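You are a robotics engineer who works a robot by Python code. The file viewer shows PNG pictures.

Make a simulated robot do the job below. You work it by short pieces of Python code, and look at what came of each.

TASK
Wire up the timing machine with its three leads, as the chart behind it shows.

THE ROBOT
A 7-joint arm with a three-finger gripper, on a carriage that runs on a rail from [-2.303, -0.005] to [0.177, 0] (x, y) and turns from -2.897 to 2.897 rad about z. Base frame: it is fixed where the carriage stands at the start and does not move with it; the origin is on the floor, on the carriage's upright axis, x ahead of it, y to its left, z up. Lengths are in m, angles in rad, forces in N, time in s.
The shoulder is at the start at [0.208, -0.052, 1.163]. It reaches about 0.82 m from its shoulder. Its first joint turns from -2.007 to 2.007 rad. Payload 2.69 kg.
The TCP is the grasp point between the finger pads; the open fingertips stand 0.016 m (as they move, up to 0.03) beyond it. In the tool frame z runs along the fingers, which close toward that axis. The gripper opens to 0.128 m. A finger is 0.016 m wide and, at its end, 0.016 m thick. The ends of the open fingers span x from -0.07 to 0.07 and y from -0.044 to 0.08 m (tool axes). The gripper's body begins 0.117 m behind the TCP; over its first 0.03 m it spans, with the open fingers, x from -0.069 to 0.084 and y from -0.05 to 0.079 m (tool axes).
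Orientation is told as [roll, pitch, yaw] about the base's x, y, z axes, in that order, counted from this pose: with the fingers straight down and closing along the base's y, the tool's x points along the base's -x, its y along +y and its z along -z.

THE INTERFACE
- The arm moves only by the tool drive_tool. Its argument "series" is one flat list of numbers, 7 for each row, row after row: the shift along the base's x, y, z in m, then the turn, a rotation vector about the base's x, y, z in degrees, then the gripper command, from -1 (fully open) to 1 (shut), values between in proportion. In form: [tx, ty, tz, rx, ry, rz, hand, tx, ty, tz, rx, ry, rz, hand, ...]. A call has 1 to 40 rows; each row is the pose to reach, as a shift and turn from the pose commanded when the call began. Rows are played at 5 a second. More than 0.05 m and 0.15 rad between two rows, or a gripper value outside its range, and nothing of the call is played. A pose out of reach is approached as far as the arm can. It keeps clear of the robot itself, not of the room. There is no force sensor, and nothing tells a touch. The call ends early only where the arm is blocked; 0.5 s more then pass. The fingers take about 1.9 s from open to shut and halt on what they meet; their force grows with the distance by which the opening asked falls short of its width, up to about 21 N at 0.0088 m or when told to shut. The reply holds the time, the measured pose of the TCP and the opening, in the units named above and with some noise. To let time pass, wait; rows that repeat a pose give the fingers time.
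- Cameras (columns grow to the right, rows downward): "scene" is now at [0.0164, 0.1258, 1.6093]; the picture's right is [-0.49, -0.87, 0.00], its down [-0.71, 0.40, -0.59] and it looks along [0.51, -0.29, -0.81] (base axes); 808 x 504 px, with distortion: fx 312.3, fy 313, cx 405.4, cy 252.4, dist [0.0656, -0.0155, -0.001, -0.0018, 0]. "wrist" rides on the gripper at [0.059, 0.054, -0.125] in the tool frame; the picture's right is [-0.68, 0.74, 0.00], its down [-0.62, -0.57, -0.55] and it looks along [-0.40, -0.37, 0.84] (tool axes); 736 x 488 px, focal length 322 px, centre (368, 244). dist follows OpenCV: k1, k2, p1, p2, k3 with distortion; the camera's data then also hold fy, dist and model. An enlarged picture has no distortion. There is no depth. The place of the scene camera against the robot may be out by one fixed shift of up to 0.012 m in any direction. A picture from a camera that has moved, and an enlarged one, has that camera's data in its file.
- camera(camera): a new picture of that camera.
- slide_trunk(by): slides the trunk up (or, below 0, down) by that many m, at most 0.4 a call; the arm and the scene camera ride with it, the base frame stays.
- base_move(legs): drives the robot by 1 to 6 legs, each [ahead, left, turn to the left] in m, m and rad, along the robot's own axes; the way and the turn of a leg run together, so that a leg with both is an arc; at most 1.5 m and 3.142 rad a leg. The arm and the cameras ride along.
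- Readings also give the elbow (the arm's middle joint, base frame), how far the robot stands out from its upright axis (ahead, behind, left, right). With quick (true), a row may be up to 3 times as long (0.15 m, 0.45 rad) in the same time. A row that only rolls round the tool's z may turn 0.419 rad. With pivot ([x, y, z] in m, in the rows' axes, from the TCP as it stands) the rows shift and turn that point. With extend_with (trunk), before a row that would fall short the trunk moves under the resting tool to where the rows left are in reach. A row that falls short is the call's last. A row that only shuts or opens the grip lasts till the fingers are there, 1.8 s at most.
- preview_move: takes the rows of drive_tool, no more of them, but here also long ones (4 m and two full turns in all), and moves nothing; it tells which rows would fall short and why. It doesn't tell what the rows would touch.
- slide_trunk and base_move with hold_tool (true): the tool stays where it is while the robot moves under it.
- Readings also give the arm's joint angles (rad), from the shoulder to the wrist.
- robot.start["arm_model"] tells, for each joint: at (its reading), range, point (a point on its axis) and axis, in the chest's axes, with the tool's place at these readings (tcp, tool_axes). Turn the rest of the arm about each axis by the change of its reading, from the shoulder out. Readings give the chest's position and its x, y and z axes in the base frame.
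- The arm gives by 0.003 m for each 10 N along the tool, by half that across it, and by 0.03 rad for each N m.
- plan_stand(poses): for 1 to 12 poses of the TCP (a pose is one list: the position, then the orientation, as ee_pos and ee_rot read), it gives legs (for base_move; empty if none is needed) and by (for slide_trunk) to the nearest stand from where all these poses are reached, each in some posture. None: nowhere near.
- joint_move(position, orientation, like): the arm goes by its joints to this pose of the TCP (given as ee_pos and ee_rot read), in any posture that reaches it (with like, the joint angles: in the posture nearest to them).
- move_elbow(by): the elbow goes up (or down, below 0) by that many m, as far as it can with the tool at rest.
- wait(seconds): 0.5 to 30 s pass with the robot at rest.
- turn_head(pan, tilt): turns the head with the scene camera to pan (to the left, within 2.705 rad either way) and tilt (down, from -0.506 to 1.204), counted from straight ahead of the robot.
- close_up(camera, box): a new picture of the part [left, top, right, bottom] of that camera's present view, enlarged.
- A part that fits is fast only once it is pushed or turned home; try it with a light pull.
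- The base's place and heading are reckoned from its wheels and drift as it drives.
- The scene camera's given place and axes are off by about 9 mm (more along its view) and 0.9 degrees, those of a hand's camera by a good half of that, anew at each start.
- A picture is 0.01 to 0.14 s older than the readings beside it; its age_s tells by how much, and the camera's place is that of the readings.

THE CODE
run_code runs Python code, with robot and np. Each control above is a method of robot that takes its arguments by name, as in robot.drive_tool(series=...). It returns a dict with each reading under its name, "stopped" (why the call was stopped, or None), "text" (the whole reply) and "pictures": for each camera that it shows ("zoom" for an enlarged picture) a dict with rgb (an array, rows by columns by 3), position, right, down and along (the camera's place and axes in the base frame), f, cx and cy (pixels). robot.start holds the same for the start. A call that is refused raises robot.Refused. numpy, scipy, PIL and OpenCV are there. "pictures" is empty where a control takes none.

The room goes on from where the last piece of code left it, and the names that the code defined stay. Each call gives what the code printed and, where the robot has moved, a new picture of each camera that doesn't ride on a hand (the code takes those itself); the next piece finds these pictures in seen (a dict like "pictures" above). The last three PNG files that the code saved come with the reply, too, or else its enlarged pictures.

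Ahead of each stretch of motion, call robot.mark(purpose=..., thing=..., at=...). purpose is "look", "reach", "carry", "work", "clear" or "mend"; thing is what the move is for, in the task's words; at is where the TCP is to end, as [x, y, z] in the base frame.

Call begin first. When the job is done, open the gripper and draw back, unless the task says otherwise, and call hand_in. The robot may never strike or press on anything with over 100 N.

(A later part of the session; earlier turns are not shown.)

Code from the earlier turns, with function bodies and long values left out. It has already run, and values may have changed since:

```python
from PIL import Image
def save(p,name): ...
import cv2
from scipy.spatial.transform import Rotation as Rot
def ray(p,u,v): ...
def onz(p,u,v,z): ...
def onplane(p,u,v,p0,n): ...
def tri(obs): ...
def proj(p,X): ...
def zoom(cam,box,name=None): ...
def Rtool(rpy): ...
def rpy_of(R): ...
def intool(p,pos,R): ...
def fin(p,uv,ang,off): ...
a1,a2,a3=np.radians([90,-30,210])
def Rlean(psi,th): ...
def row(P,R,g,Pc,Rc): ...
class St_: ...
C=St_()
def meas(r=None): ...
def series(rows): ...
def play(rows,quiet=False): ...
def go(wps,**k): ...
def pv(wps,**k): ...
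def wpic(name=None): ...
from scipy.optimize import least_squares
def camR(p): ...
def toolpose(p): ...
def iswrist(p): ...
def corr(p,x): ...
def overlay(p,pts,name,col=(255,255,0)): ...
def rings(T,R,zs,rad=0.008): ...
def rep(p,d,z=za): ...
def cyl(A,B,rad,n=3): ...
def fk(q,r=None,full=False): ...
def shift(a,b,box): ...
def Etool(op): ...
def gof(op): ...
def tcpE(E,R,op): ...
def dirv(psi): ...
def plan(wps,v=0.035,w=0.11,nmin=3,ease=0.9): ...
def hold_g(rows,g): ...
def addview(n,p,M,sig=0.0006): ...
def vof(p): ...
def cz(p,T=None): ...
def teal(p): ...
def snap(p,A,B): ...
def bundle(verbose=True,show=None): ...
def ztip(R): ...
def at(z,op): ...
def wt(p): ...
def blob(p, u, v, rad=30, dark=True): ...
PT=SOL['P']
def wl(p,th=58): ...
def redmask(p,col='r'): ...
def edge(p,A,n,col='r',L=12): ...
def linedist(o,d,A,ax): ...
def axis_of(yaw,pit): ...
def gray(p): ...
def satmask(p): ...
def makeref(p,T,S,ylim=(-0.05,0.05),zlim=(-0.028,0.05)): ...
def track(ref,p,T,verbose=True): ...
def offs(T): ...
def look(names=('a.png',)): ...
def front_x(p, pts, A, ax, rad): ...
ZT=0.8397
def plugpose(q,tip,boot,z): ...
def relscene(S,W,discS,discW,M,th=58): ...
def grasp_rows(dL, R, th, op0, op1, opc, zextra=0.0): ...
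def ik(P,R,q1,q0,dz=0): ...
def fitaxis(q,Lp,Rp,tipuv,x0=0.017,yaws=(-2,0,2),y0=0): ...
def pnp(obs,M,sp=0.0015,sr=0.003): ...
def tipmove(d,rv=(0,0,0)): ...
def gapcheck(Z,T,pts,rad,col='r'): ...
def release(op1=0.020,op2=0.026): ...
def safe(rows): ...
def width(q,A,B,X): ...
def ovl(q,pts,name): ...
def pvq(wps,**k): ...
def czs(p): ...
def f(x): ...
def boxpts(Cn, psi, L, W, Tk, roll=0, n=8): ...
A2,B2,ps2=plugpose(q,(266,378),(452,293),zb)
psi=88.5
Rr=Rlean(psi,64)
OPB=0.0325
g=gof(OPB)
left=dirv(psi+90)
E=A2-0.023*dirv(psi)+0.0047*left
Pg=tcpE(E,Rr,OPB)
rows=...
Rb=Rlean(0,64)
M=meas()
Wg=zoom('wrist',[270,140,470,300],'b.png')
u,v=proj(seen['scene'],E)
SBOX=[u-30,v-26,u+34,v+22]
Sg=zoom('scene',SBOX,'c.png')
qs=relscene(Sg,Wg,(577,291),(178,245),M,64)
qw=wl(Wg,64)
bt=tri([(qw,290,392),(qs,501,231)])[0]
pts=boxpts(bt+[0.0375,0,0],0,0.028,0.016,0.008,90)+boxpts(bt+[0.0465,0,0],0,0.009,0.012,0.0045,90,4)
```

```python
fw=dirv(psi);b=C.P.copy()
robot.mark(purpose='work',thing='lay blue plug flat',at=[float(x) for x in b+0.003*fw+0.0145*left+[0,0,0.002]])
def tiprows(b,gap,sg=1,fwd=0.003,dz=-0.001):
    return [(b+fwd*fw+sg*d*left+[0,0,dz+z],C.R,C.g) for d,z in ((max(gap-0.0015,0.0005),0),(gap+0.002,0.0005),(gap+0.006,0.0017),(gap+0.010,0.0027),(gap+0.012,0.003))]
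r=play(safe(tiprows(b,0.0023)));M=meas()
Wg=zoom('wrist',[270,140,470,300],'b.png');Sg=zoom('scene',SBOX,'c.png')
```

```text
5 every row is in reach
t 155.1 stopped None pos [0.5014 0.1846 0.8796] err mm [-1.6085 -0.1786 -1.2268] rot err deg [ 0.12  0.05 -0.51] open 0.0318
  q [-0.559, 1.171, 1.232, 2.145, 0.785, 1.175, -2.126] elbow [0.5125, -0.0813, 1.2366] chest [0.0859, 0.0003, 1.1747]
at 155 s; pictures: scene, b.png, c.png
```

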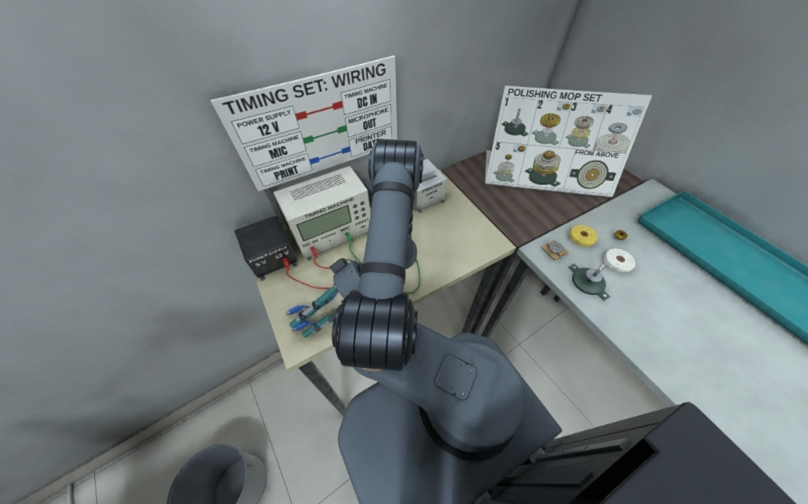

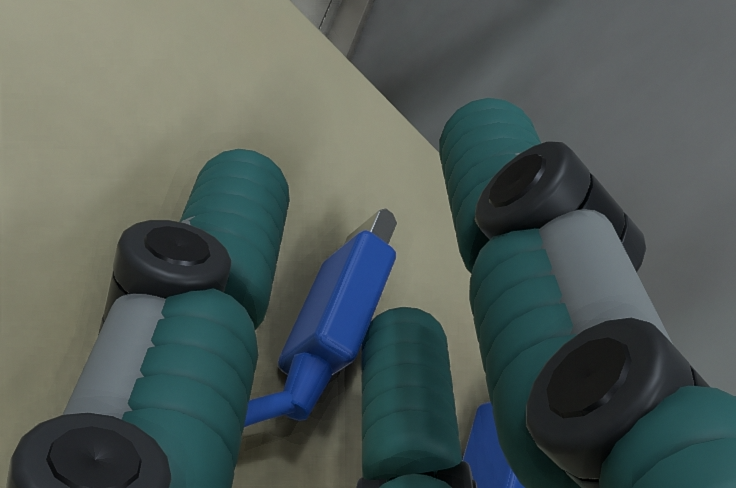

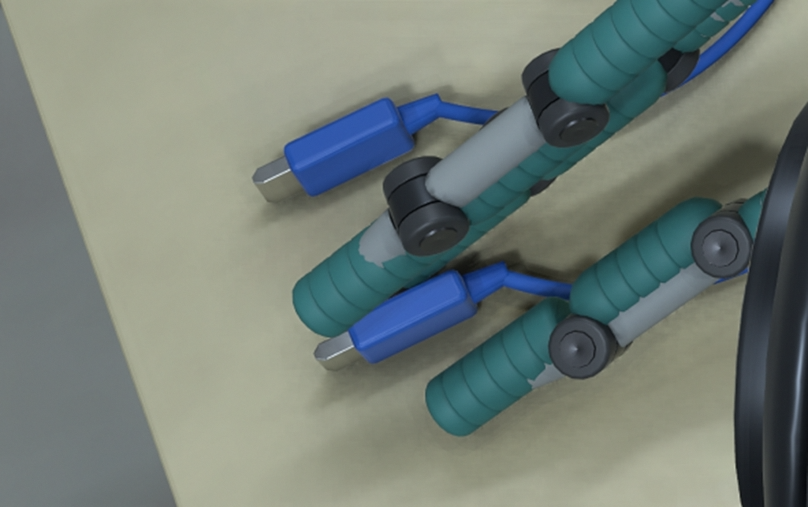

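```python
from scipy.spatial import ConvexHull
from scipy.ndimage import map_coordinates,distance_transform_edt
def sph(n=60):
    i=np.arange(n)+.5;z=1-2*i/n;a=np.pi*(1+5**.5)*i;return np.c_[np.sqrt(1-z*z)*np.cos(a),np.sqrt(1-z*z)*np.sin(a),z]
SPH=sph()
def bodycloud(x,dims):
    L,W,Tk,rr=dims;Rb=Rot.from_euler('xyz',x[3:6],degrees=True).as_matrix()
    c=np.array([[a,b*(W/2-rr),d*(Tk/2-rr)] for a in(-rr,-L+rr) for b in(-1,1) for d in(-1,1)])
    return x[:3]+(c[:,None]+rr*SPH[None]).reshape(-1,3)@Rb.T,Rb
def projn(q,X):
    d=X-q['position'];z=d@q['along'];return np.c_[q['cx']+q['f']*(d@q['right'])/z,q['cy']+q['f']*(d@q['down'])/z]
def blue_edges(p,box):
    im=cv2.GaussianBlur(p['rgb'].astype(np.float32),(0,0),1.0);S=im.sum(2)+10
    m=((im[...,2]-im[...,1])/S>0.09).astype(np.uint8);tl=cv2.dilate((((im[...,1]-im[...,0])/S>0.10)&(m==0)&(cv2.dilate(m,np.ones((5,5),np.uint8))==0)).astype(np.uint8),np.ones((11,11),np.uint8))
    cs,_=cv2.findContours(m,cv2.RETR_LIST,cv2.CHAIN_APPROX_NONE);P=np.concatenate([c[:,0] for c in cs if len(c)>60])
    P=P[(tl[P[:,1],P[:,0]]==0)&(P[:,0]>box[0])&(P[:,0]<box[2])&(P[:,1]>box[1])&(P[:,1]<box[3])];return P[::3].astype(float)
def fitblue(views,x0,dims=(0.028,0.016,0.008,0.0013),fix={},freedims=False,prior=None):
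    ed=[blue_edges(q,b) for q,b in views];x0=np.array(x0,float)
    fr=[i for i in range(6) if i not in fix]
    def un(y):
        x=x0.copy();x[fr]=y[:len(fr)]
        for k,v in fix.items(): x[k]=v
        return x,(tuple(y[len(fr):])+(dims[3],) if freedims else dims)
    def f(y):
        x,dm=un(y);X,Rb=bodycloud(x,dm);out=[]
        for (q,b),e in zip(views,ed):
            h=ConvexHull(projn(q,X));d=(e@h.equations[:,:2].T+h.equations[:,2]).max(1)+0.5
            out.append(d/q['f']*np.linalg.norm(q['position']-x[:3])/0.00015)
        if prior is not None: out.append(prior(x))
        return np.concatenate(out)
    y=np.r_[x0[fr],dims[:3] if freedims else []];sc=np.r_[np.array([1e-3]*3+[1]*3)[fr],[1e-3]*3 if freedims else []]
    for fs in (6,2,1): y=least_squares(f,y,x_scale=sc,loss='cauchy',f_scale=fs).x
    x,dm=un(y);print('front mm',(x[:3]*1e3).round(1),'roll,pitch(down),yaw',x[3:].round(1),'dims',np.round(np.array(dm)*1e3,1),'med',np.median(abs(f(y))).round(2))
    return x,dm
def drawblue(q,x,dm,name):
    im=q['rgb'].copy();X,Rb=bodycloud(x,dm);P=projn(q,X);h=ConvexHull(P)
    cv2.polylines(im,[np.round(P[h.vertices]*8).astype(np.int32)],True,(255,255,0),1,cv2.LINE_AA,3)
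    for xx,col in ((0.0075,(255,0,0)),):
        P=projn(q,x[:3]+np.array([[xx,a*0.006,b*0.00225] for a,b in((-1,-1),(1,-1),(1,1),(-1,1))])@Rb.T);cv2.polylines(im,[np.round(P*8).astype(np.int32)],True,col,1,cv2.LINE_AA,3)
    Image.fromarray(im).save(name)
qs=relscene(Sg,Wg,(582,347),(178,245),M,64);qw=wl(Wg,64)
x,dm=fitblue([(qw,(270,200,420,378)),(qs,(340,262,482,370))],[0.035,-0.009,-0.032,72,0,0],freedims=True)
drawblue(qw,x,dm,'a.png');drawblue(qs,x,dm,'b.png')
```

```text
scene shift mm [ 1.7359 -0.2886  0.255 ]
front mm [ 36.4  -9.7 -32.4] roll,pitch(down),yaw [81.1  3.4 -0. ] dims [28.8 15.6  8.5  1.3] med 0.81
at 155 s; pictures: a.png, b.png
```

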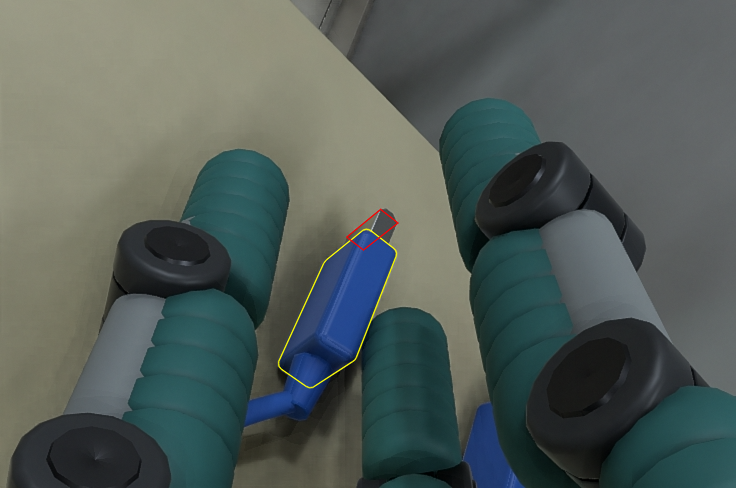

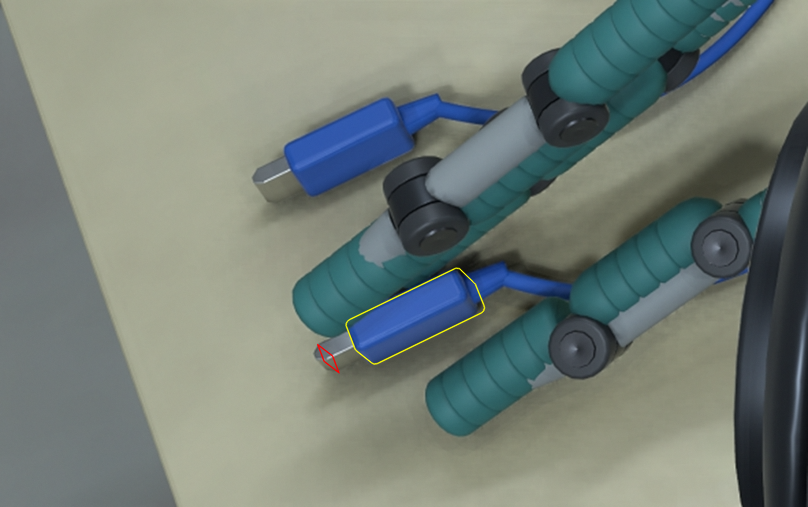

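```python
b=C.P.copy()
r=play([(b+d*left+[0,0,z],C.R,C.g) for d,z in ((0.0015,0.0011),(0.0035,0.0023),(0.0055,0.0033),(0.0075,0.0038))]);M=meas()
Wg=zoom('wrist',[270,140,470,300],'b.png');Sg=zoom('scene',SBOX,'c.png')
```

```text
t 156.4 stopped None pos [0.4941 0.1849 0.8836] err mm [-1.4111 -0.0749 -1.0268] rot err deg [ 0.12  0.05 -0.39] open 0.0318
  q [-0.562, 1.192, 1.223, 2.173, 0.784, 1.159, -2.14] elbow [0.5054, -0.0832, 1.2413] chest [0.086, 0.0001, 1.1747]
at 156 s; pictures: scene, b.png, c.png
```

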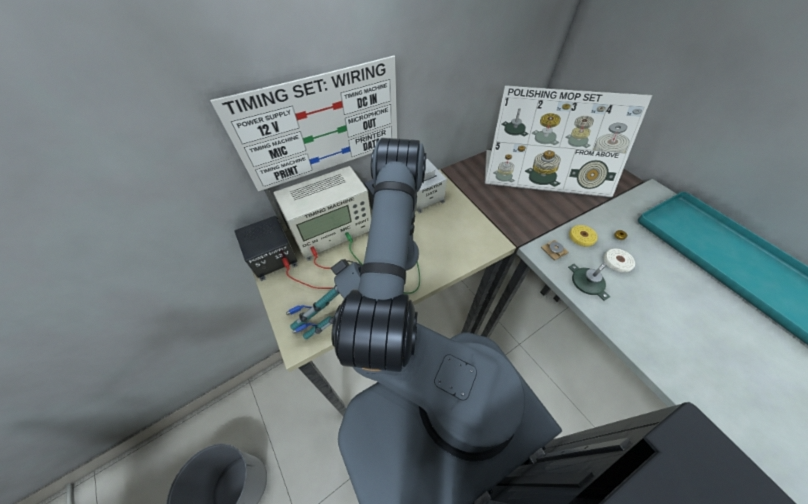

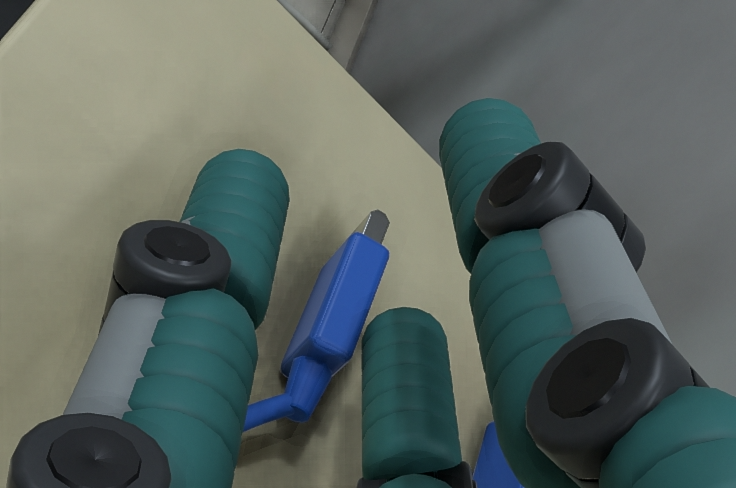

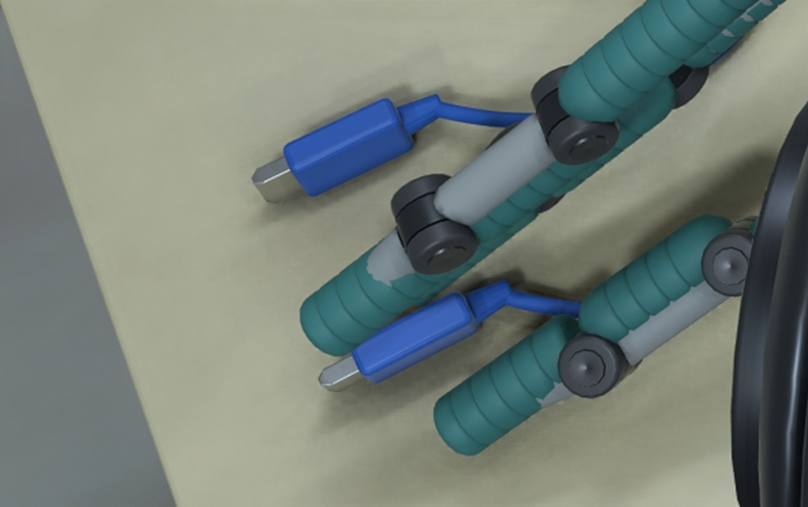

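```python
ang=np.linspace(0,2*np.pi,16,endpoint=False)
BOOT=[0.0036,0.0025,0.0095]
def bootcloud(x,dims):
    Rb=Rot.from_euler('xyz',x[3:6],degrees=True).as_matrix();L=dims[0]
    c=np.r_[np.c_[np.full(16,-L),BOOT[0]*np.cos(ang),BOOT[0]*np.sin(ang)],np.c_[np.full(16,-L-BOOT[2]),BOOT[1]*np.cos(ang),BOOT[1]*np.sin(ang)]]
    return x[:3]+c@Rb.T
def fitblue(views,x0,dims=(0.028,0.016,0.008,0.0013),fix={},freedims=False,prior=None):
    ed=[blue_edges(q,b) for q,b in views];x0=np.array(x0,float)
    fr=[i for i in range(6) if i not in fix]
    def un(y):
        x=x0.copy();x[fr]=y[:len(fr)]
        for k,v in fix.items(): x[k]=v
        return x,(tuple(y[len(fr):])+(dims[3],) if freedims else dims)
    def f(y):
        x,dm=un(y);X,Rb=bodycloud(x,dm);XB=bootcloud(x,dm);out=[]
        for (q,b),e in zip(views,ed):
            d=np.min([(e@h.equations[:,:2].T+h.equations[:,2]).max(1) for h in (ConvexHull(projn(q,X)),ConvexHull(projn(q,XB)))],0)
            out.append(d/q['f']*np.linalg.norm(q['position']-x[:3])/0.00015)
        if prior is not None: out.append(prior(x))
        return np.concatenate(out)
    y=np.r_[x0[fr],dims[:3] if freedims else []];sc=np.r_[np.array([1e-3]*3+[1]*3)[fr],[1e-3]*3 if freedims else []]
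    for fs in (6,2,1): y=least_squares(f,y,x_scale=sc,loss='cauchy',f_scale=fs).x
    x,dm=un(y);print('front mm',(x[:3]*1e3).round(1),'roll,pitch(down),yaw',x[3:].round(1),'dims',np.round(np.array(dm)*1e3,1),'med',np.median(abs(f(y))).round(2))
    return x,dm
def drawblue(q,x,dm,name):
    im=q['rgb'].copy();X,Rb=bodycloud(x,dm)
    for X_ in (X,bootcloud(x,dm)):
        P=projn(q,X_);h=ConvexHull(P);cv2.polylines(im,[np.round(P[h.vertices]*8).astype(np.int32)],True,(255,255,0),1,cv2.LINE_AA,3)
    P=projn(q,x[:3]+np.array([[0.007,a*0.006,b*0.00225] for a,b in((-1,-1),(1,-1),(1,1),(-1,1))])@Rb.T);cv2.polylines(im,[np.round(P*8).astype(np.int32)],True,(255,0,0),1,cv2.LINE_AA,3)
    Image.fromarray(im).save(name)
x,dm=fitblue([(qw,(270,200,420,395)),(qs,(340,255,500,370))],[0.035,-0.009,-0.032,75,0,0],freedims=True)
qs=relscene(Sg,Wg,(589,366),(178,245),M,64);qw=wl(Wg,64)
x,dm=fitblue([(qw,(270,200,420,395)),(qs,(340,275,503,390))],[0.035,-0.009,-0.035,66,0,0],freedims=True)
drawblue(qw,x,dm,'a.png');drawblue(qs,x,dm,'b.png');print('table',ZT-M[0][2])
```

```text
front mm [ 36.3  -9.6 -32.4] roll,pitch(down),yaw [81.2  3.5  0.5] dims [28.5 15.8  8.2  1.3] med 0.87
scene shift mm [ 1.9205 -0.1434  0.1918]
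front mm [ 37.3 -10.4 -34.9] roll,pitch(down),yaw [73.8  2.3  2.1] dims [27.7 16.1  8.2  1.3] med 0.6
table -0.04390000000000005
at 156 s; pictures: a.png, b.png
```

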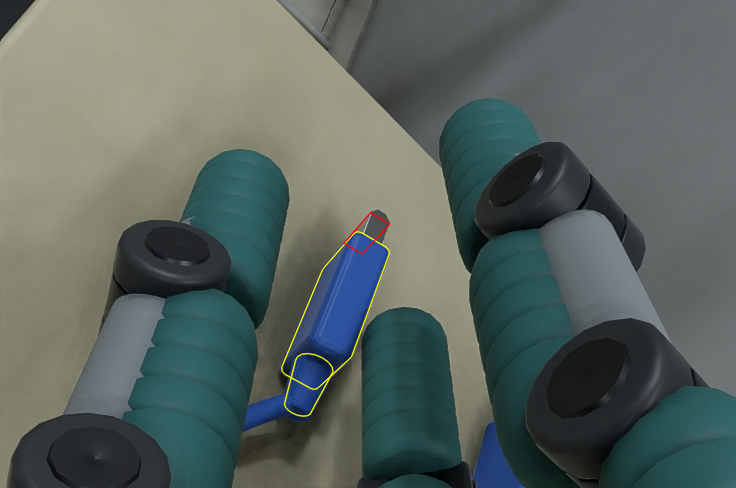

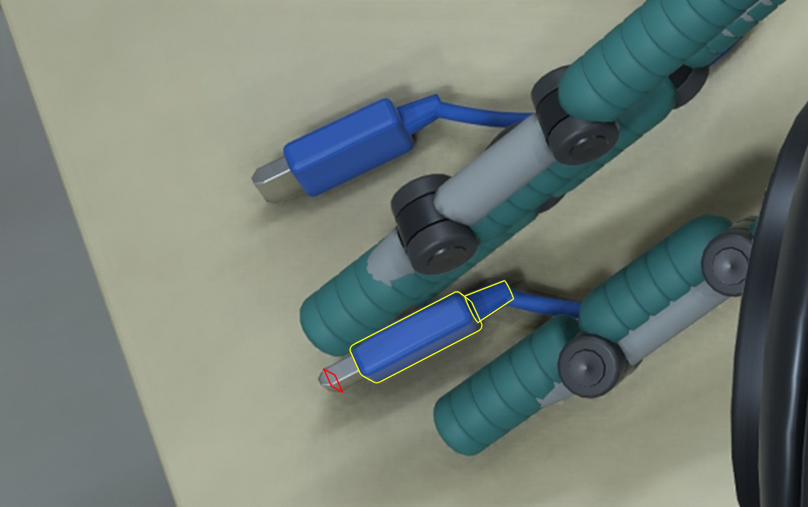

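```python
Wg2=zoom('wrist',[270,140,470,300]);print(shift(Wg,Wg2,(300,220,390,340)))
z1=zoom('wrist',[335,215,395,275],'a.png');z2=zoom('scene',[280,250,400,345],'b.png');Wf=wpic('c.png')
qw=wl(z1,64)
# distance from the fitted box to finger 3's axis
X,Rb_=bodycloud(x,dm);Rr3=0.0318/2+0.008;c3=Rb@np.array([Rr3*np.cos(a3),Rr3*np.sin(a3),ztip(Rr3)]);az3=Rb[:,2]
cs=x[:3]+np.array([[t,0.008,-0.0041] for t in np.linspace(-0.028,0,29)])@Rb_.T
w_=cs-c3;tt_=np.minimum(w_@az3,0);print((np.linalg.norm(w_-tt_[:,None]*az3,axis=1)*1e3).round(1),(w_@az3*1e3).round(1))
```

```text
(0, 0, 0.999)
[17.6 17.4 17.3 17.2 17.  16.9 16.8 16.7 16.6 16.5 16.4 16.4 16.5 16.6 16.7 17.  17.2 17.6 18.  18.4 18.9 19.4 19.9 20.5 21.1 21.8 22.4 23.1 23.8] [-8.7 -7.8 -6.8 -5.9 -5.  -4.1 -3.2 -2.3 -1.4 -0.4  0.5  1.4  2.3  3.2  4.1  5.1  6.   6.9  7.8  8.7  9.6 10.5 11.5 12.4 13.3 14.2 15.1 16.  17. ]
at 156 s; pictures: a.png, b.png, c.png
```

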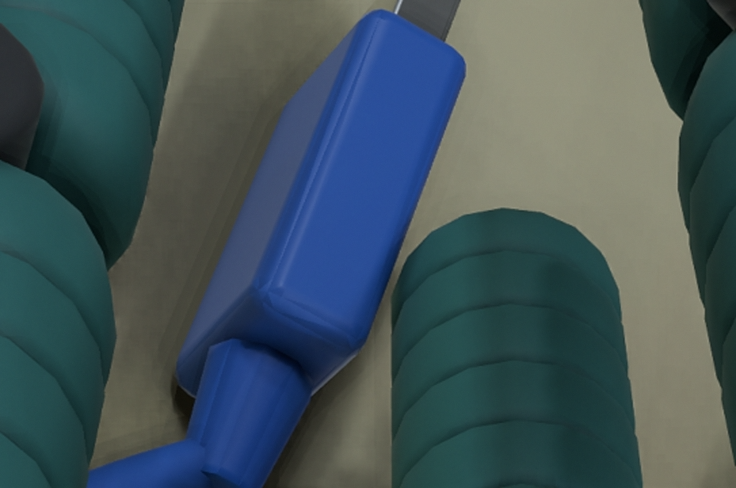

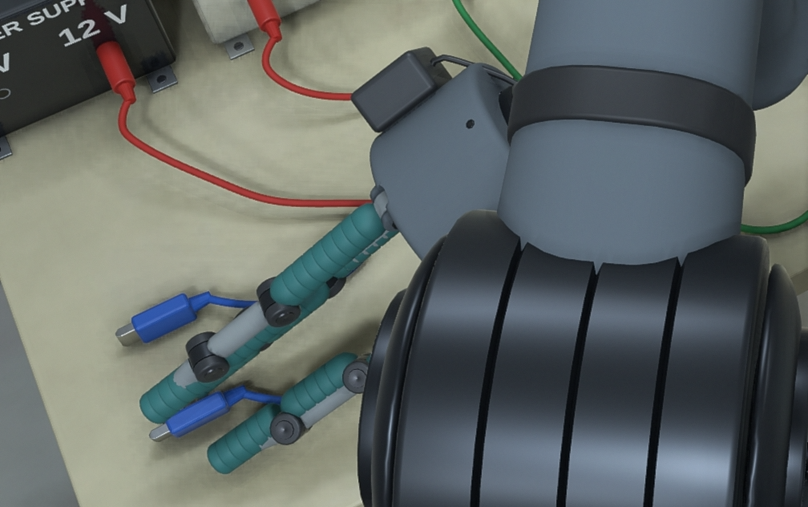

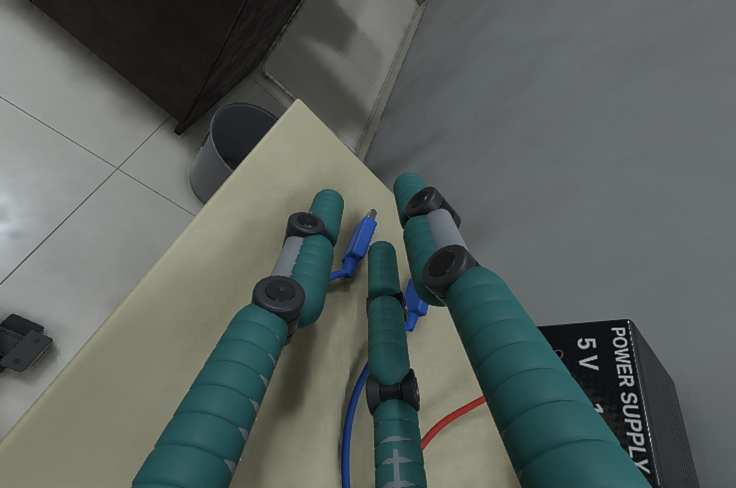

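```python
b=C.P.copy()
robot.mark(purpose='work',thing='lay blue plug flat',at=[float(x) for x in b+0.018*left+[0,0,-0.005]])
r=play(safe([(b+d*left+[0,0,z],C.R,C.g) for d,z in ((0.0015,-0.0005),(0.005,-0.0009),(0.0088,-0.0015),(0.0126,-0.0027),(0.0157,-0.0041),(0.0175,-0.0049))]));M=meas()
Wg=zoom('wrist',[270,140,470,300],'b.png');Sg=zoom('scene',[SBOX[0],SBOX[1]+8,SBOX[2],SBOX[3]+8],'c.png')
```

```text
6 every row is in reach
t 157.9 stopped None pos [0.4773 0.1849 0.8784] err mm [-0.7171 -0.533  -1.3268] rot err deg [ 0.23  0.17 -0.39] open 0.0318
  q [-0.569, 1.243, 1.248, 2.211, 0.789, 1.114, -2.183] elbow [0.4967, -0.0908, 1.2315] chest [0.0859, 0.0002, 1.1747]
at 158 s; pictures: scene, b.png, c.png
```

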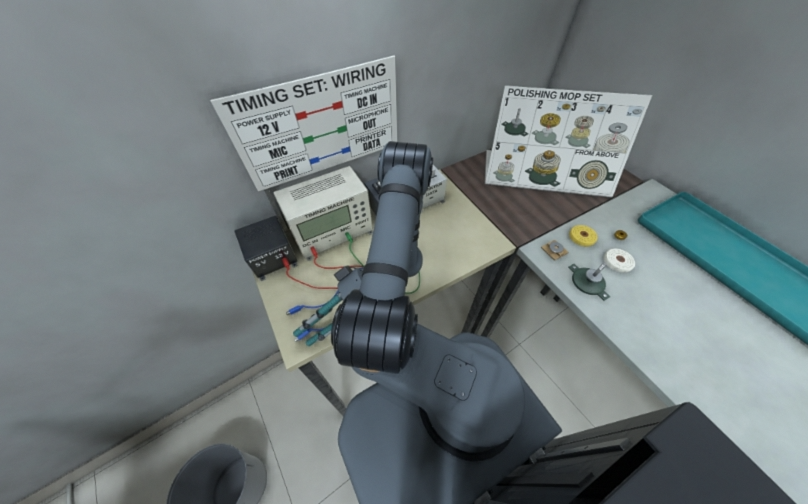

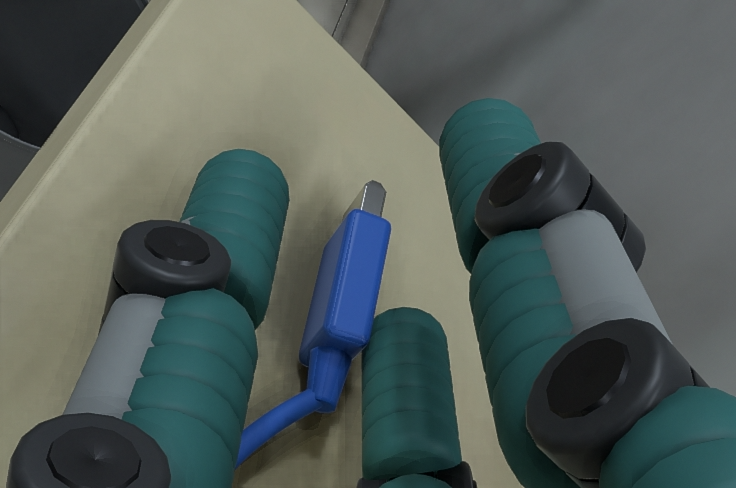

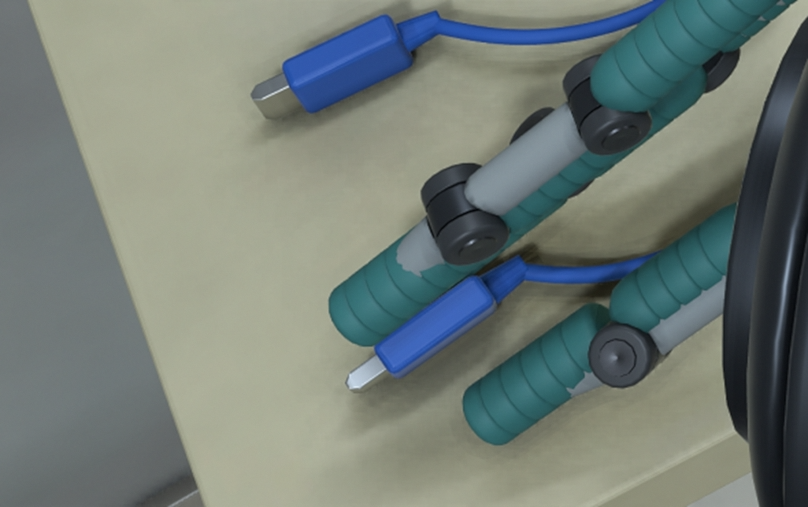

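```python
qs=relscene(Sg,Wg,(621,355),(178,245),M,64);qw=wl(Wg,64)
x,dm=fitblue([(qw,(270,200,420,385)),(qs,(365,250,515,390))],[0.037,-0.007,-0.030,70,0,12],dims=(0.028,0.016,0.0082,0.0013))
robot.mark(purpose='mend',thing='lay blue plug flat',at=[float(x) for x in C.P+[0,0,0.012]])
b=C.P.copy()
r=play(safe([(b+d*left+[0,0,z],C.R,C.g) for d,z in ((-0.002,0.003),(-0.003,0.008),(0.0,0.0115),(0.002,0.012))]));M=meas()
Wg=zoom('wrist',[270,140,470,300],'b.png');SB2=[SBOX[0],SBOX[1]+8,SBOX[2],SBOX[3]+8];Sg=zoom('scene',SB2,'c.png')
```

```text
scene shift mm [ 1.9207 -0.5608  0.3767]
front mm [ 39.1  -6.1 -30.8] roll,pitch(down),yaw [70.2 -0.5 13.3] dims [28.  16.   8.2  1.3] med 0.82
4 every row is in reach
t 158.9 stopped None pos [0.4751 0.1839 0.8909] err mm [-0.9178 -1.5853 -0.8268] rot err deg [ 0.11 -0.   -0.45] open 0.0318
  q [-0.569, 1.248, 1.201, 2.248, 0.778, 1.114, -2.173] elbow [0.4971, -0.0917, 1.246] chest [0.0849, -0.0002, 1.1742]
at 159 s; pictures: scene, b.png, c.png
```

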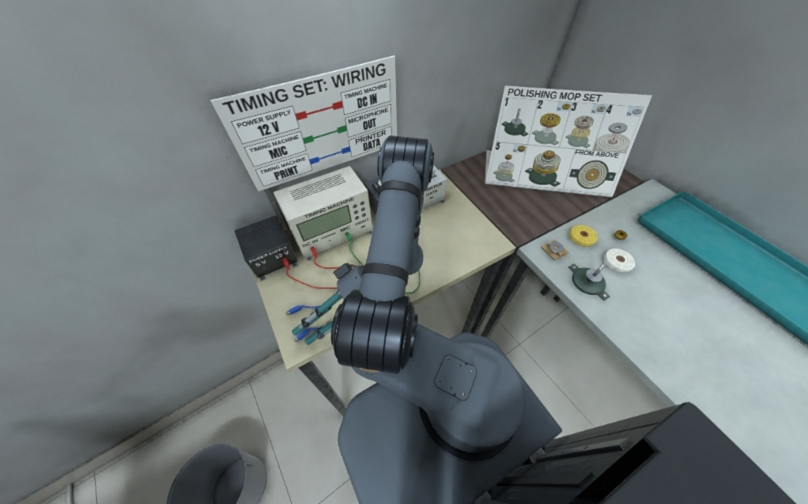

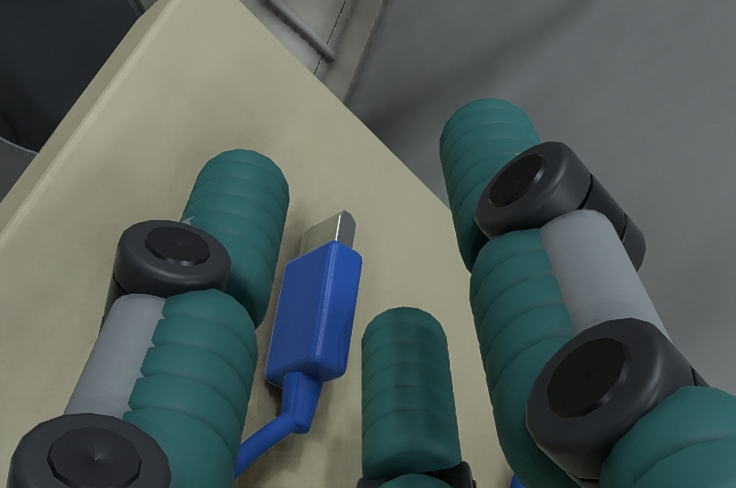

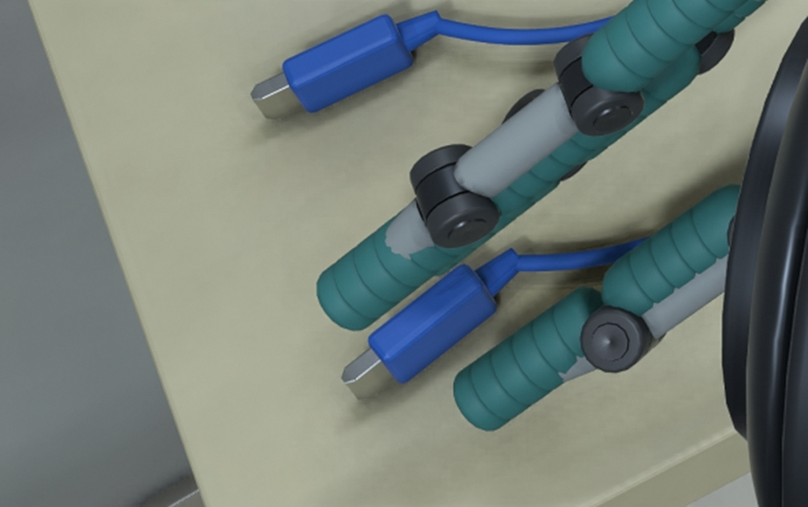

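```python
DM=(0.028,0.016,0.0082,0.0013)
qs=relscene(Sg,Wg,(613,340),(178,245),M,64);qw=wl(Wg,64)
x,dm=fitblue([(qw,(255,200,420,410)),(qs,(360,245,512,390))],[0.038,-0.006,-0.043,90,0,15],dims=DM)
drawblue(qw,x,dm,'a.png');drawblue(qs,x,dm,'b.png');print('table',ZT-M[0][2],'finger3 end centre',c3)
```

```text
scene shift mm [ 1.2848 -0.3075  0.2249]
front mm [ 39.5  -8.4 -44.1] roll,pitch(down),yaw [92.2  1.  15.7] dims [28.  16.   8.2  1.3] med 0.68
table -0.05120000000000002 finger3 end centre [ 0.0208 -0.0207 -0.0235]
at 159 s; pictures: a.png, b.png
```

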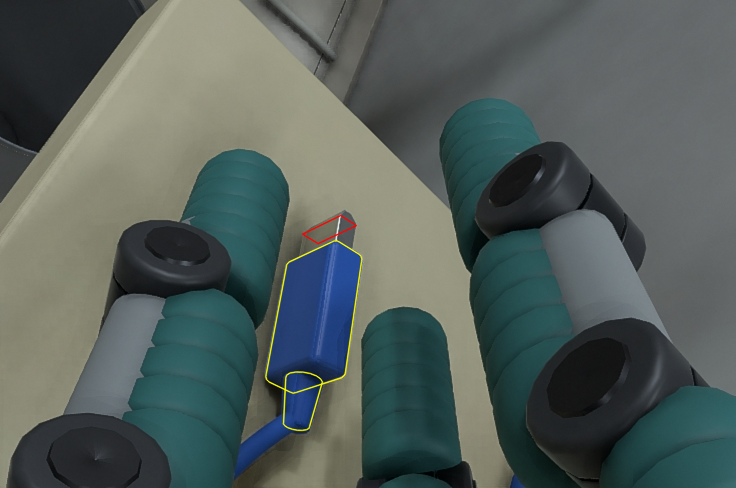

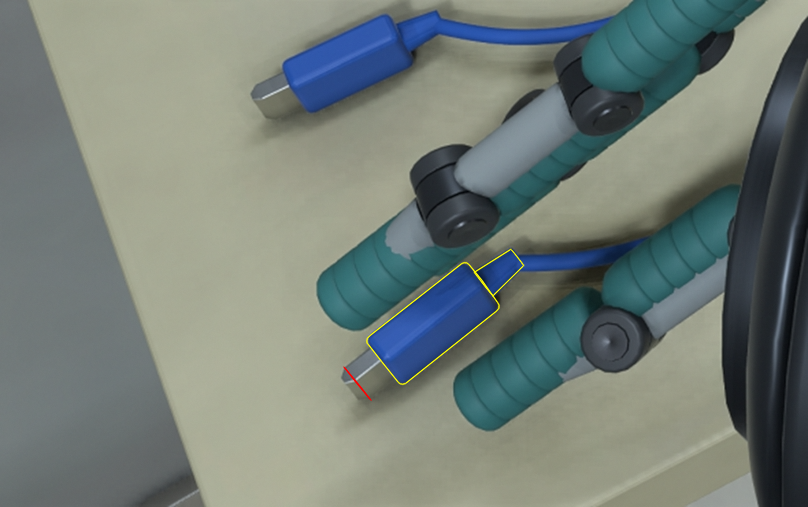

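```python
def LtoB(): return C.R@Rb.T   # level frame to base (as commanded)
def align(front,yaw,goalL):
    # new commanded pose that puts the plug's front at goalL with no yaw
    Rz=LtoB();Fw=C.P+Rz@front;R=Rot.from_euler('z',yaw,degrees=True).as_matrix()@C.R
    return Fw-R@Rb.T@np.array(goalL),R
P_,R_=align(x[:3],x[5],[c3[0]+0.012,c3[1]+0.0003,-0.0400]);print(P_,C.P)
psi+=x[5];fw=dirv(psi);left=dirv(psi+90)
r=play(safe(plan([(P_,R_,C.g)],v=0.008,w=0.08)));M=meas()
Wg=zoom('wrist',[300,170,500,330],'b.png');Sg=zoom('scene',SB2,'c.png')
```

```text
[0.4737 0.1879 0.8876] [0.476  0.1855 0.8917]
6 every row is in reach
t 160.6 stopped None pos [0.4722 0.1876 0.8868] err mm [-1.5214 -0.3472 -0.8315] rot err deg [ 0.19 -0.07 -0.09] open 0.0318
  q [-0.506, 0.993, 1.206, 2.068, 0.559, 1.215, -2.021] elbow [0.5333, -0.0541, 1.2475] chest [0.0851, -0.0004, 1.1742]
at 161 s; pictures: scene, b.png, c.png
```

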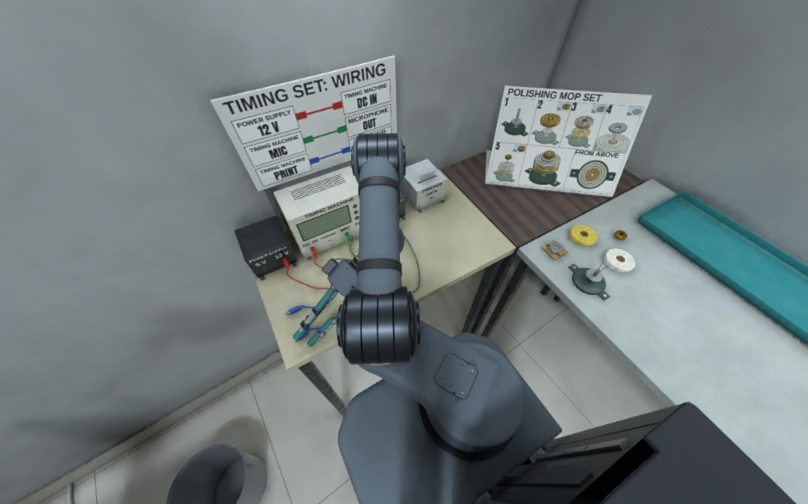

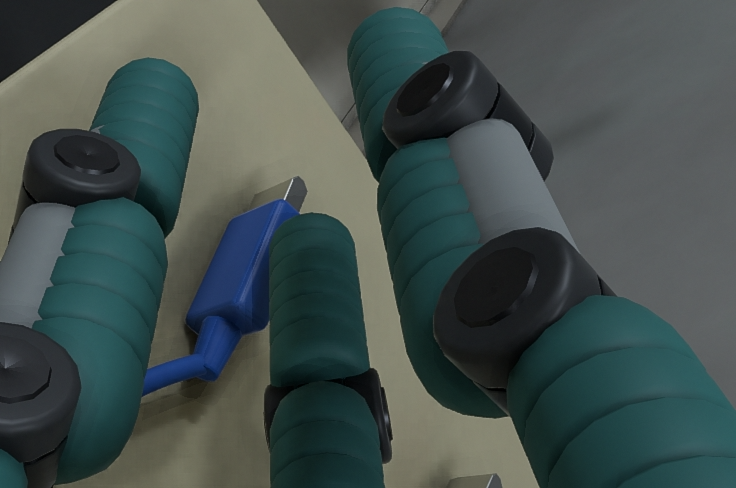

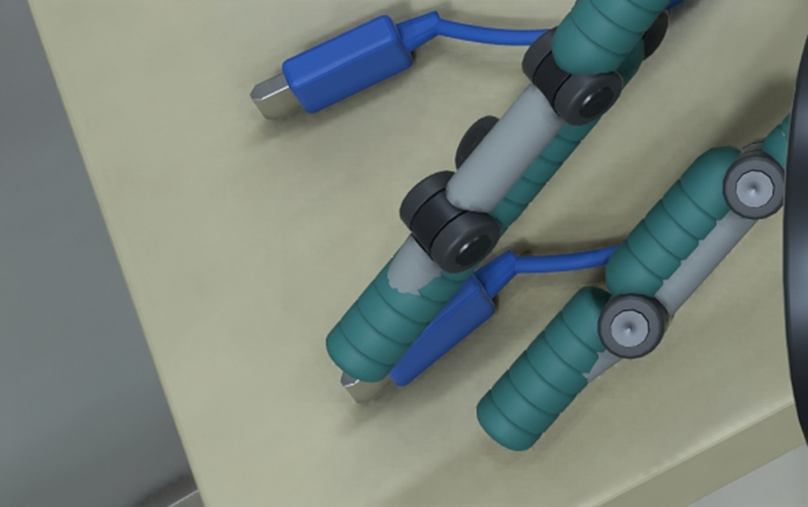

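```python
qs=relscene(Sg,Wg,(630,327),(86,154),M,64);qw=wl(Wg,64)
x,dm=fitblue([(qw,(170,170,320,360)),(qs,(380,245,512,390))],[0.033,-0.0205,-0.040,90,0,0],dims=DM,fix={3:90,4:0})
xa=x.copy();Wa=Wg
dy=x[1]-c3[1];print('dy',dy)
b=C.P+left*np.clip(dy,-0.002,0.002)
r=play([(b+[0,0,-0.001],C.R,C.g),(b+[0,0,-0.0025],C.R,C.g),(b+[0,0,-0.003],C.R,C.g)]);M=meas()
Wg=zoom('wrist',[300,170,500,330],'b.png');Sg=zoom('scene',SB2,'c.png')
qs=relscene(Sg,Wg,(630,331),(86,154),M,64);qw=wl(Wg,64)
x,dm=fitblue([(qw,(170,160,330,360))],xa+[0,-dy,0.003,0,0,0],dims=DM,fix={3:90,4:0,5:xa[5],0:xa[0]})
```

```text
scene shift mm [ 0.8907  0.5175 -0.3092]
front mm [ 31.4 -18.3 -38.9] roll,pitch(down),yaw [90.   0.   0.8] dims [28.  16.   8.2  1.3] med 0.7
dy 0.0023687238271566206
t 161.6 stopped None pos [0.4709 0.1873 0.884 ] err mm [-0.8828 -0.1552 -0.6315] rot err deg [ 0.17  0.04 -0.21] open 0.0322
  q [-0.504, 1.0, 1.218, 2.066, 0.56, 1.206, -2.026] elbow [0.5309, -0.0586, 1.2414] chest [0.0849, -0.0003, 1.1742]
scene shift mm [ 0.5781  2.0649 -1.0078]
front mm [ 31.4 -19.  -33.4] roll,pitch(down),yaw [90.   0.   0.8] dims [28.  16.   8.2  1.3] med 0.64
at 162 s; pictures: scene, b.png, c.png
```

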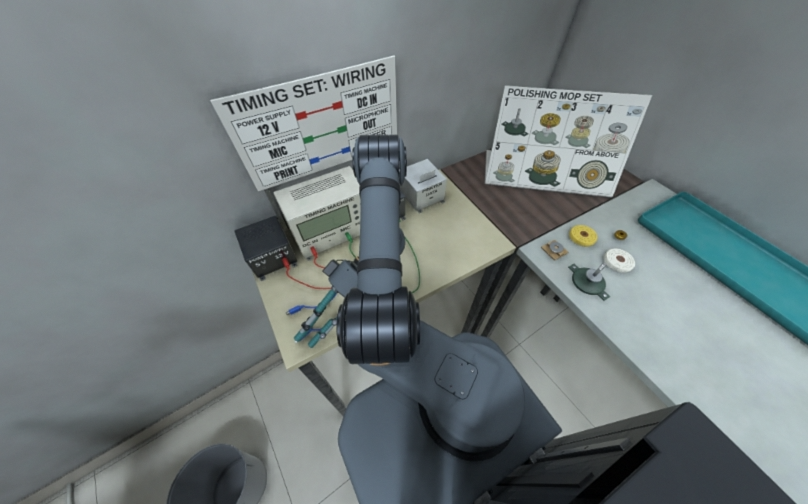

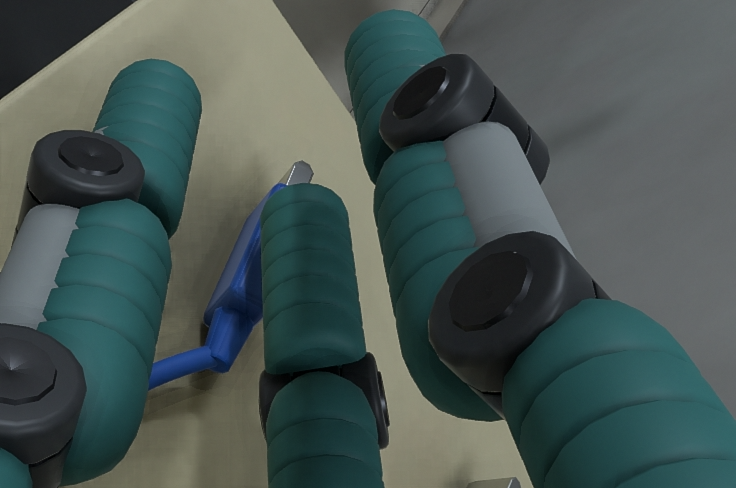

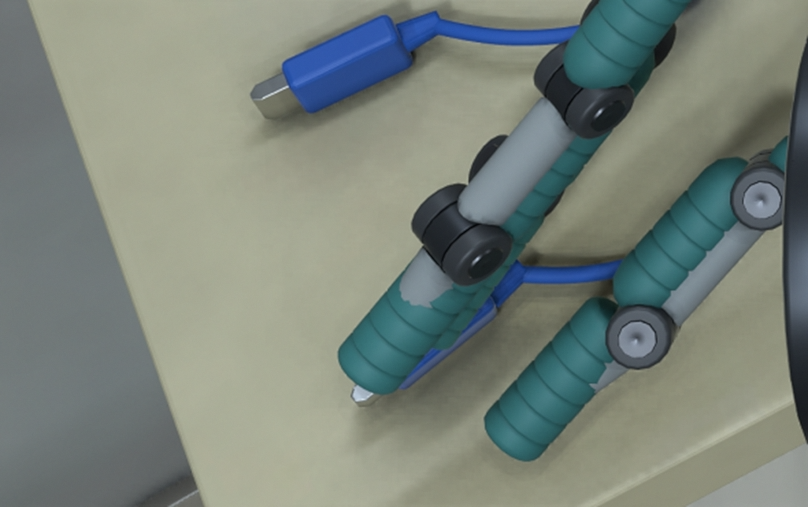

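```python
b=C.P.copy()
r=play(safe([(b-d*1e-3*left+[0,0,z*1e-3],C.R,C.g) for d,z in ((2,0),(5,0),(8,0),(11.5,0),(15,-0.3),(18.5,-1.5),(21,-3.3),(23,-5.3),(23.6,-6.0))]));M=meas()
Wg=zoom('wrist',[270,140,470,300],'b.png');Sg=zoom('scene',SB2,'c.png')
```

```text
9 every row is in reach
t 164.0 stopped None pos [0.4936 0.1927 0.8786] err mm [-1.0574 -0.5614 -0.0315] rot err deg [ 0.17  0.04 -0.21] open 0.0332
  q [-0.499, 0.939, 1.241, 1.977, 0.569, 1.264, -1.988] elbow [0.5395, -0.0442, 1.2362] chest [0.0849, -0.0002, 1.1742]
at 164 s; pictures: scene, b.png, c.png
```

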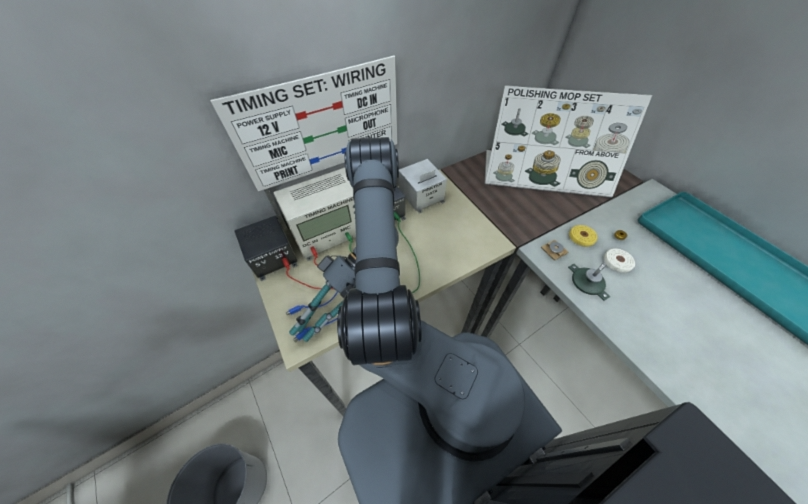

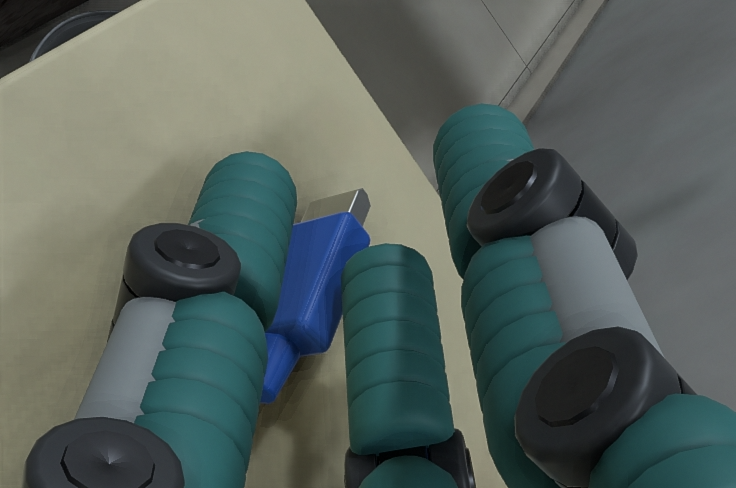

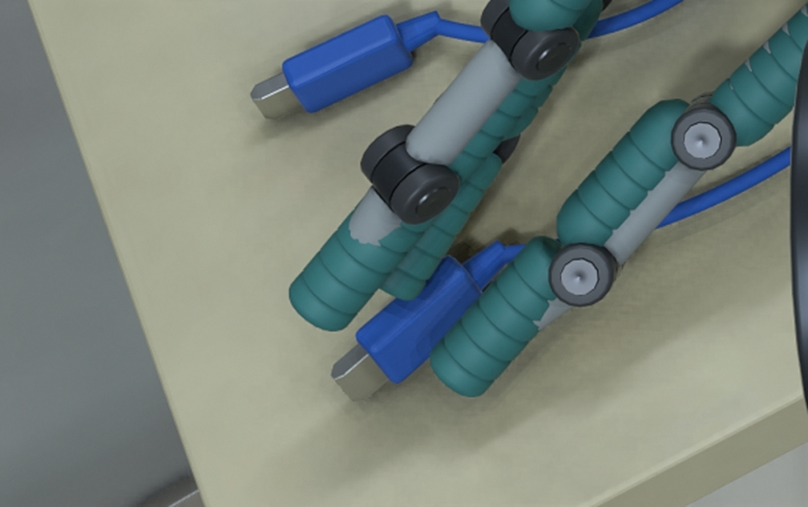

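```python
qs=relscene(Sg,Wg,(581,275),(187,248),M,64);qw=wl(Wg,64)
x,dm=fitblue([(qw,(255,180,400,400)),(qs,(350,235,505,390))],[0.033,-0.001,-0.030,115,0,0],dims=DM)
drawblue(qw,x,dm,'a.png');drawblue(qs,x,dm,'b.png');print('table',ZT-M[0][2])
# finger 3's flex from its outline
o,d=ray(wt(Wg),388,272);u3=np.array([np.cos(a3),np.sin(a3),0]);X=o+d*((0.027-o[2])/d[2]);print('f3 tip tool',X,'r',X@u3,'L',Rb@(u3*(X@u3)+[0,0,0.0285]))
o,d=ray(wt(Wa),312,241);X=o+d*((0.027-o[2])/d[2]);print('unflexed',X@u3)
```

```text
scene shift mm [ 0.7322 -0.6842  0.2826]
front mm [ 32.4   0.3 -29.7] roll,pitch(down),yaw [103.6   2.6   2.7] dims [28.  16.   8.2  1.3] med 0.56
table -0.038900000000000046
f3 tip tool [-0.0072 -0.0042  0.027 ] r 0.008340016028042577 L [ 0.0238 -0.0072 -0.0162]
unflexed 0.021582729933917678
at 164 s; pictures: a.png, b.png
```

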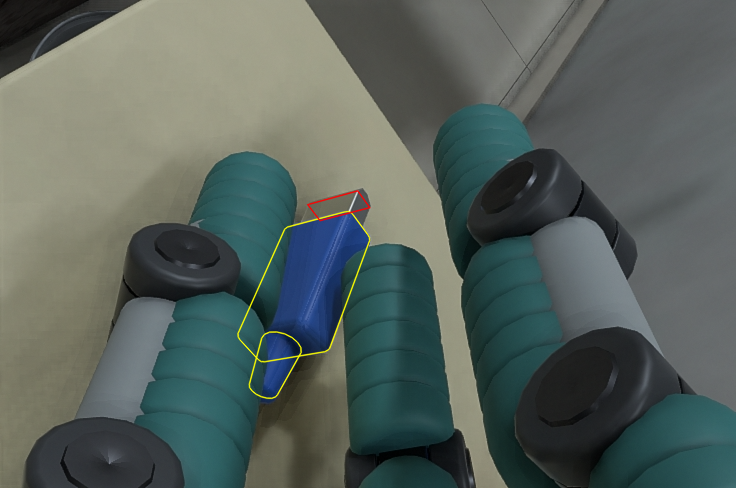

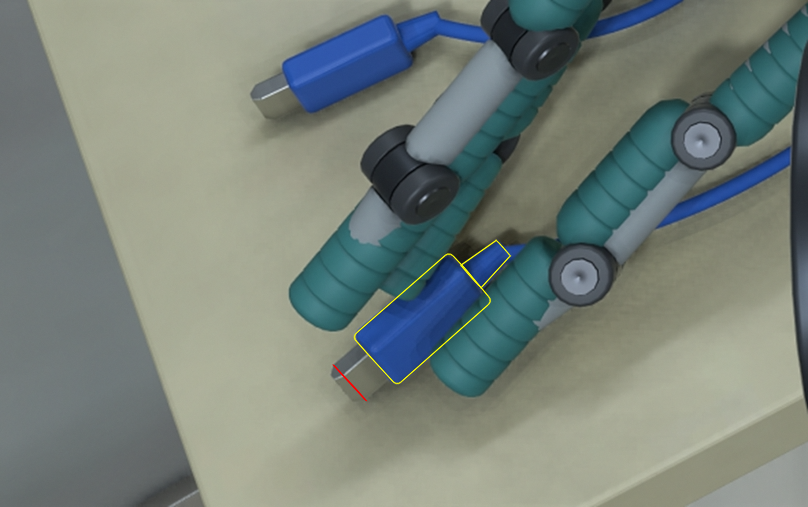

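```python
b=C.P.copy()
r=play(safe([(b-d*1e-3*left+[0,0,z*1e-3],C.R,C.g) for d,z in ((1.5,0),(3,0),(4.2,0),(5.0,-0.8),(5.2,-2.2),(5.2,-3.2))]));M=meas()
Wg=zoom('wrist',[270,140,470,300],'b.png');Sg=zoom('scene',SB2,'c.png')
```

```text
6 every row is in reach
t 165.8 stopped None pos [0.4987 0.1946 0.874 ] err mm [-0.9976  0.0592 -1.4315] rot err deg [ 0.28  0.07 -0.21] open 0.0336
  q [-0.497, 0.923, 1.257, 1.951, 0.572, 1.274, -1.983] elbow [0.5433, -0.0448, 1.2325] chest [0.0849, -0.0001, 1.1742]
at 166 s; pictures: scene, b.png, c.png
```

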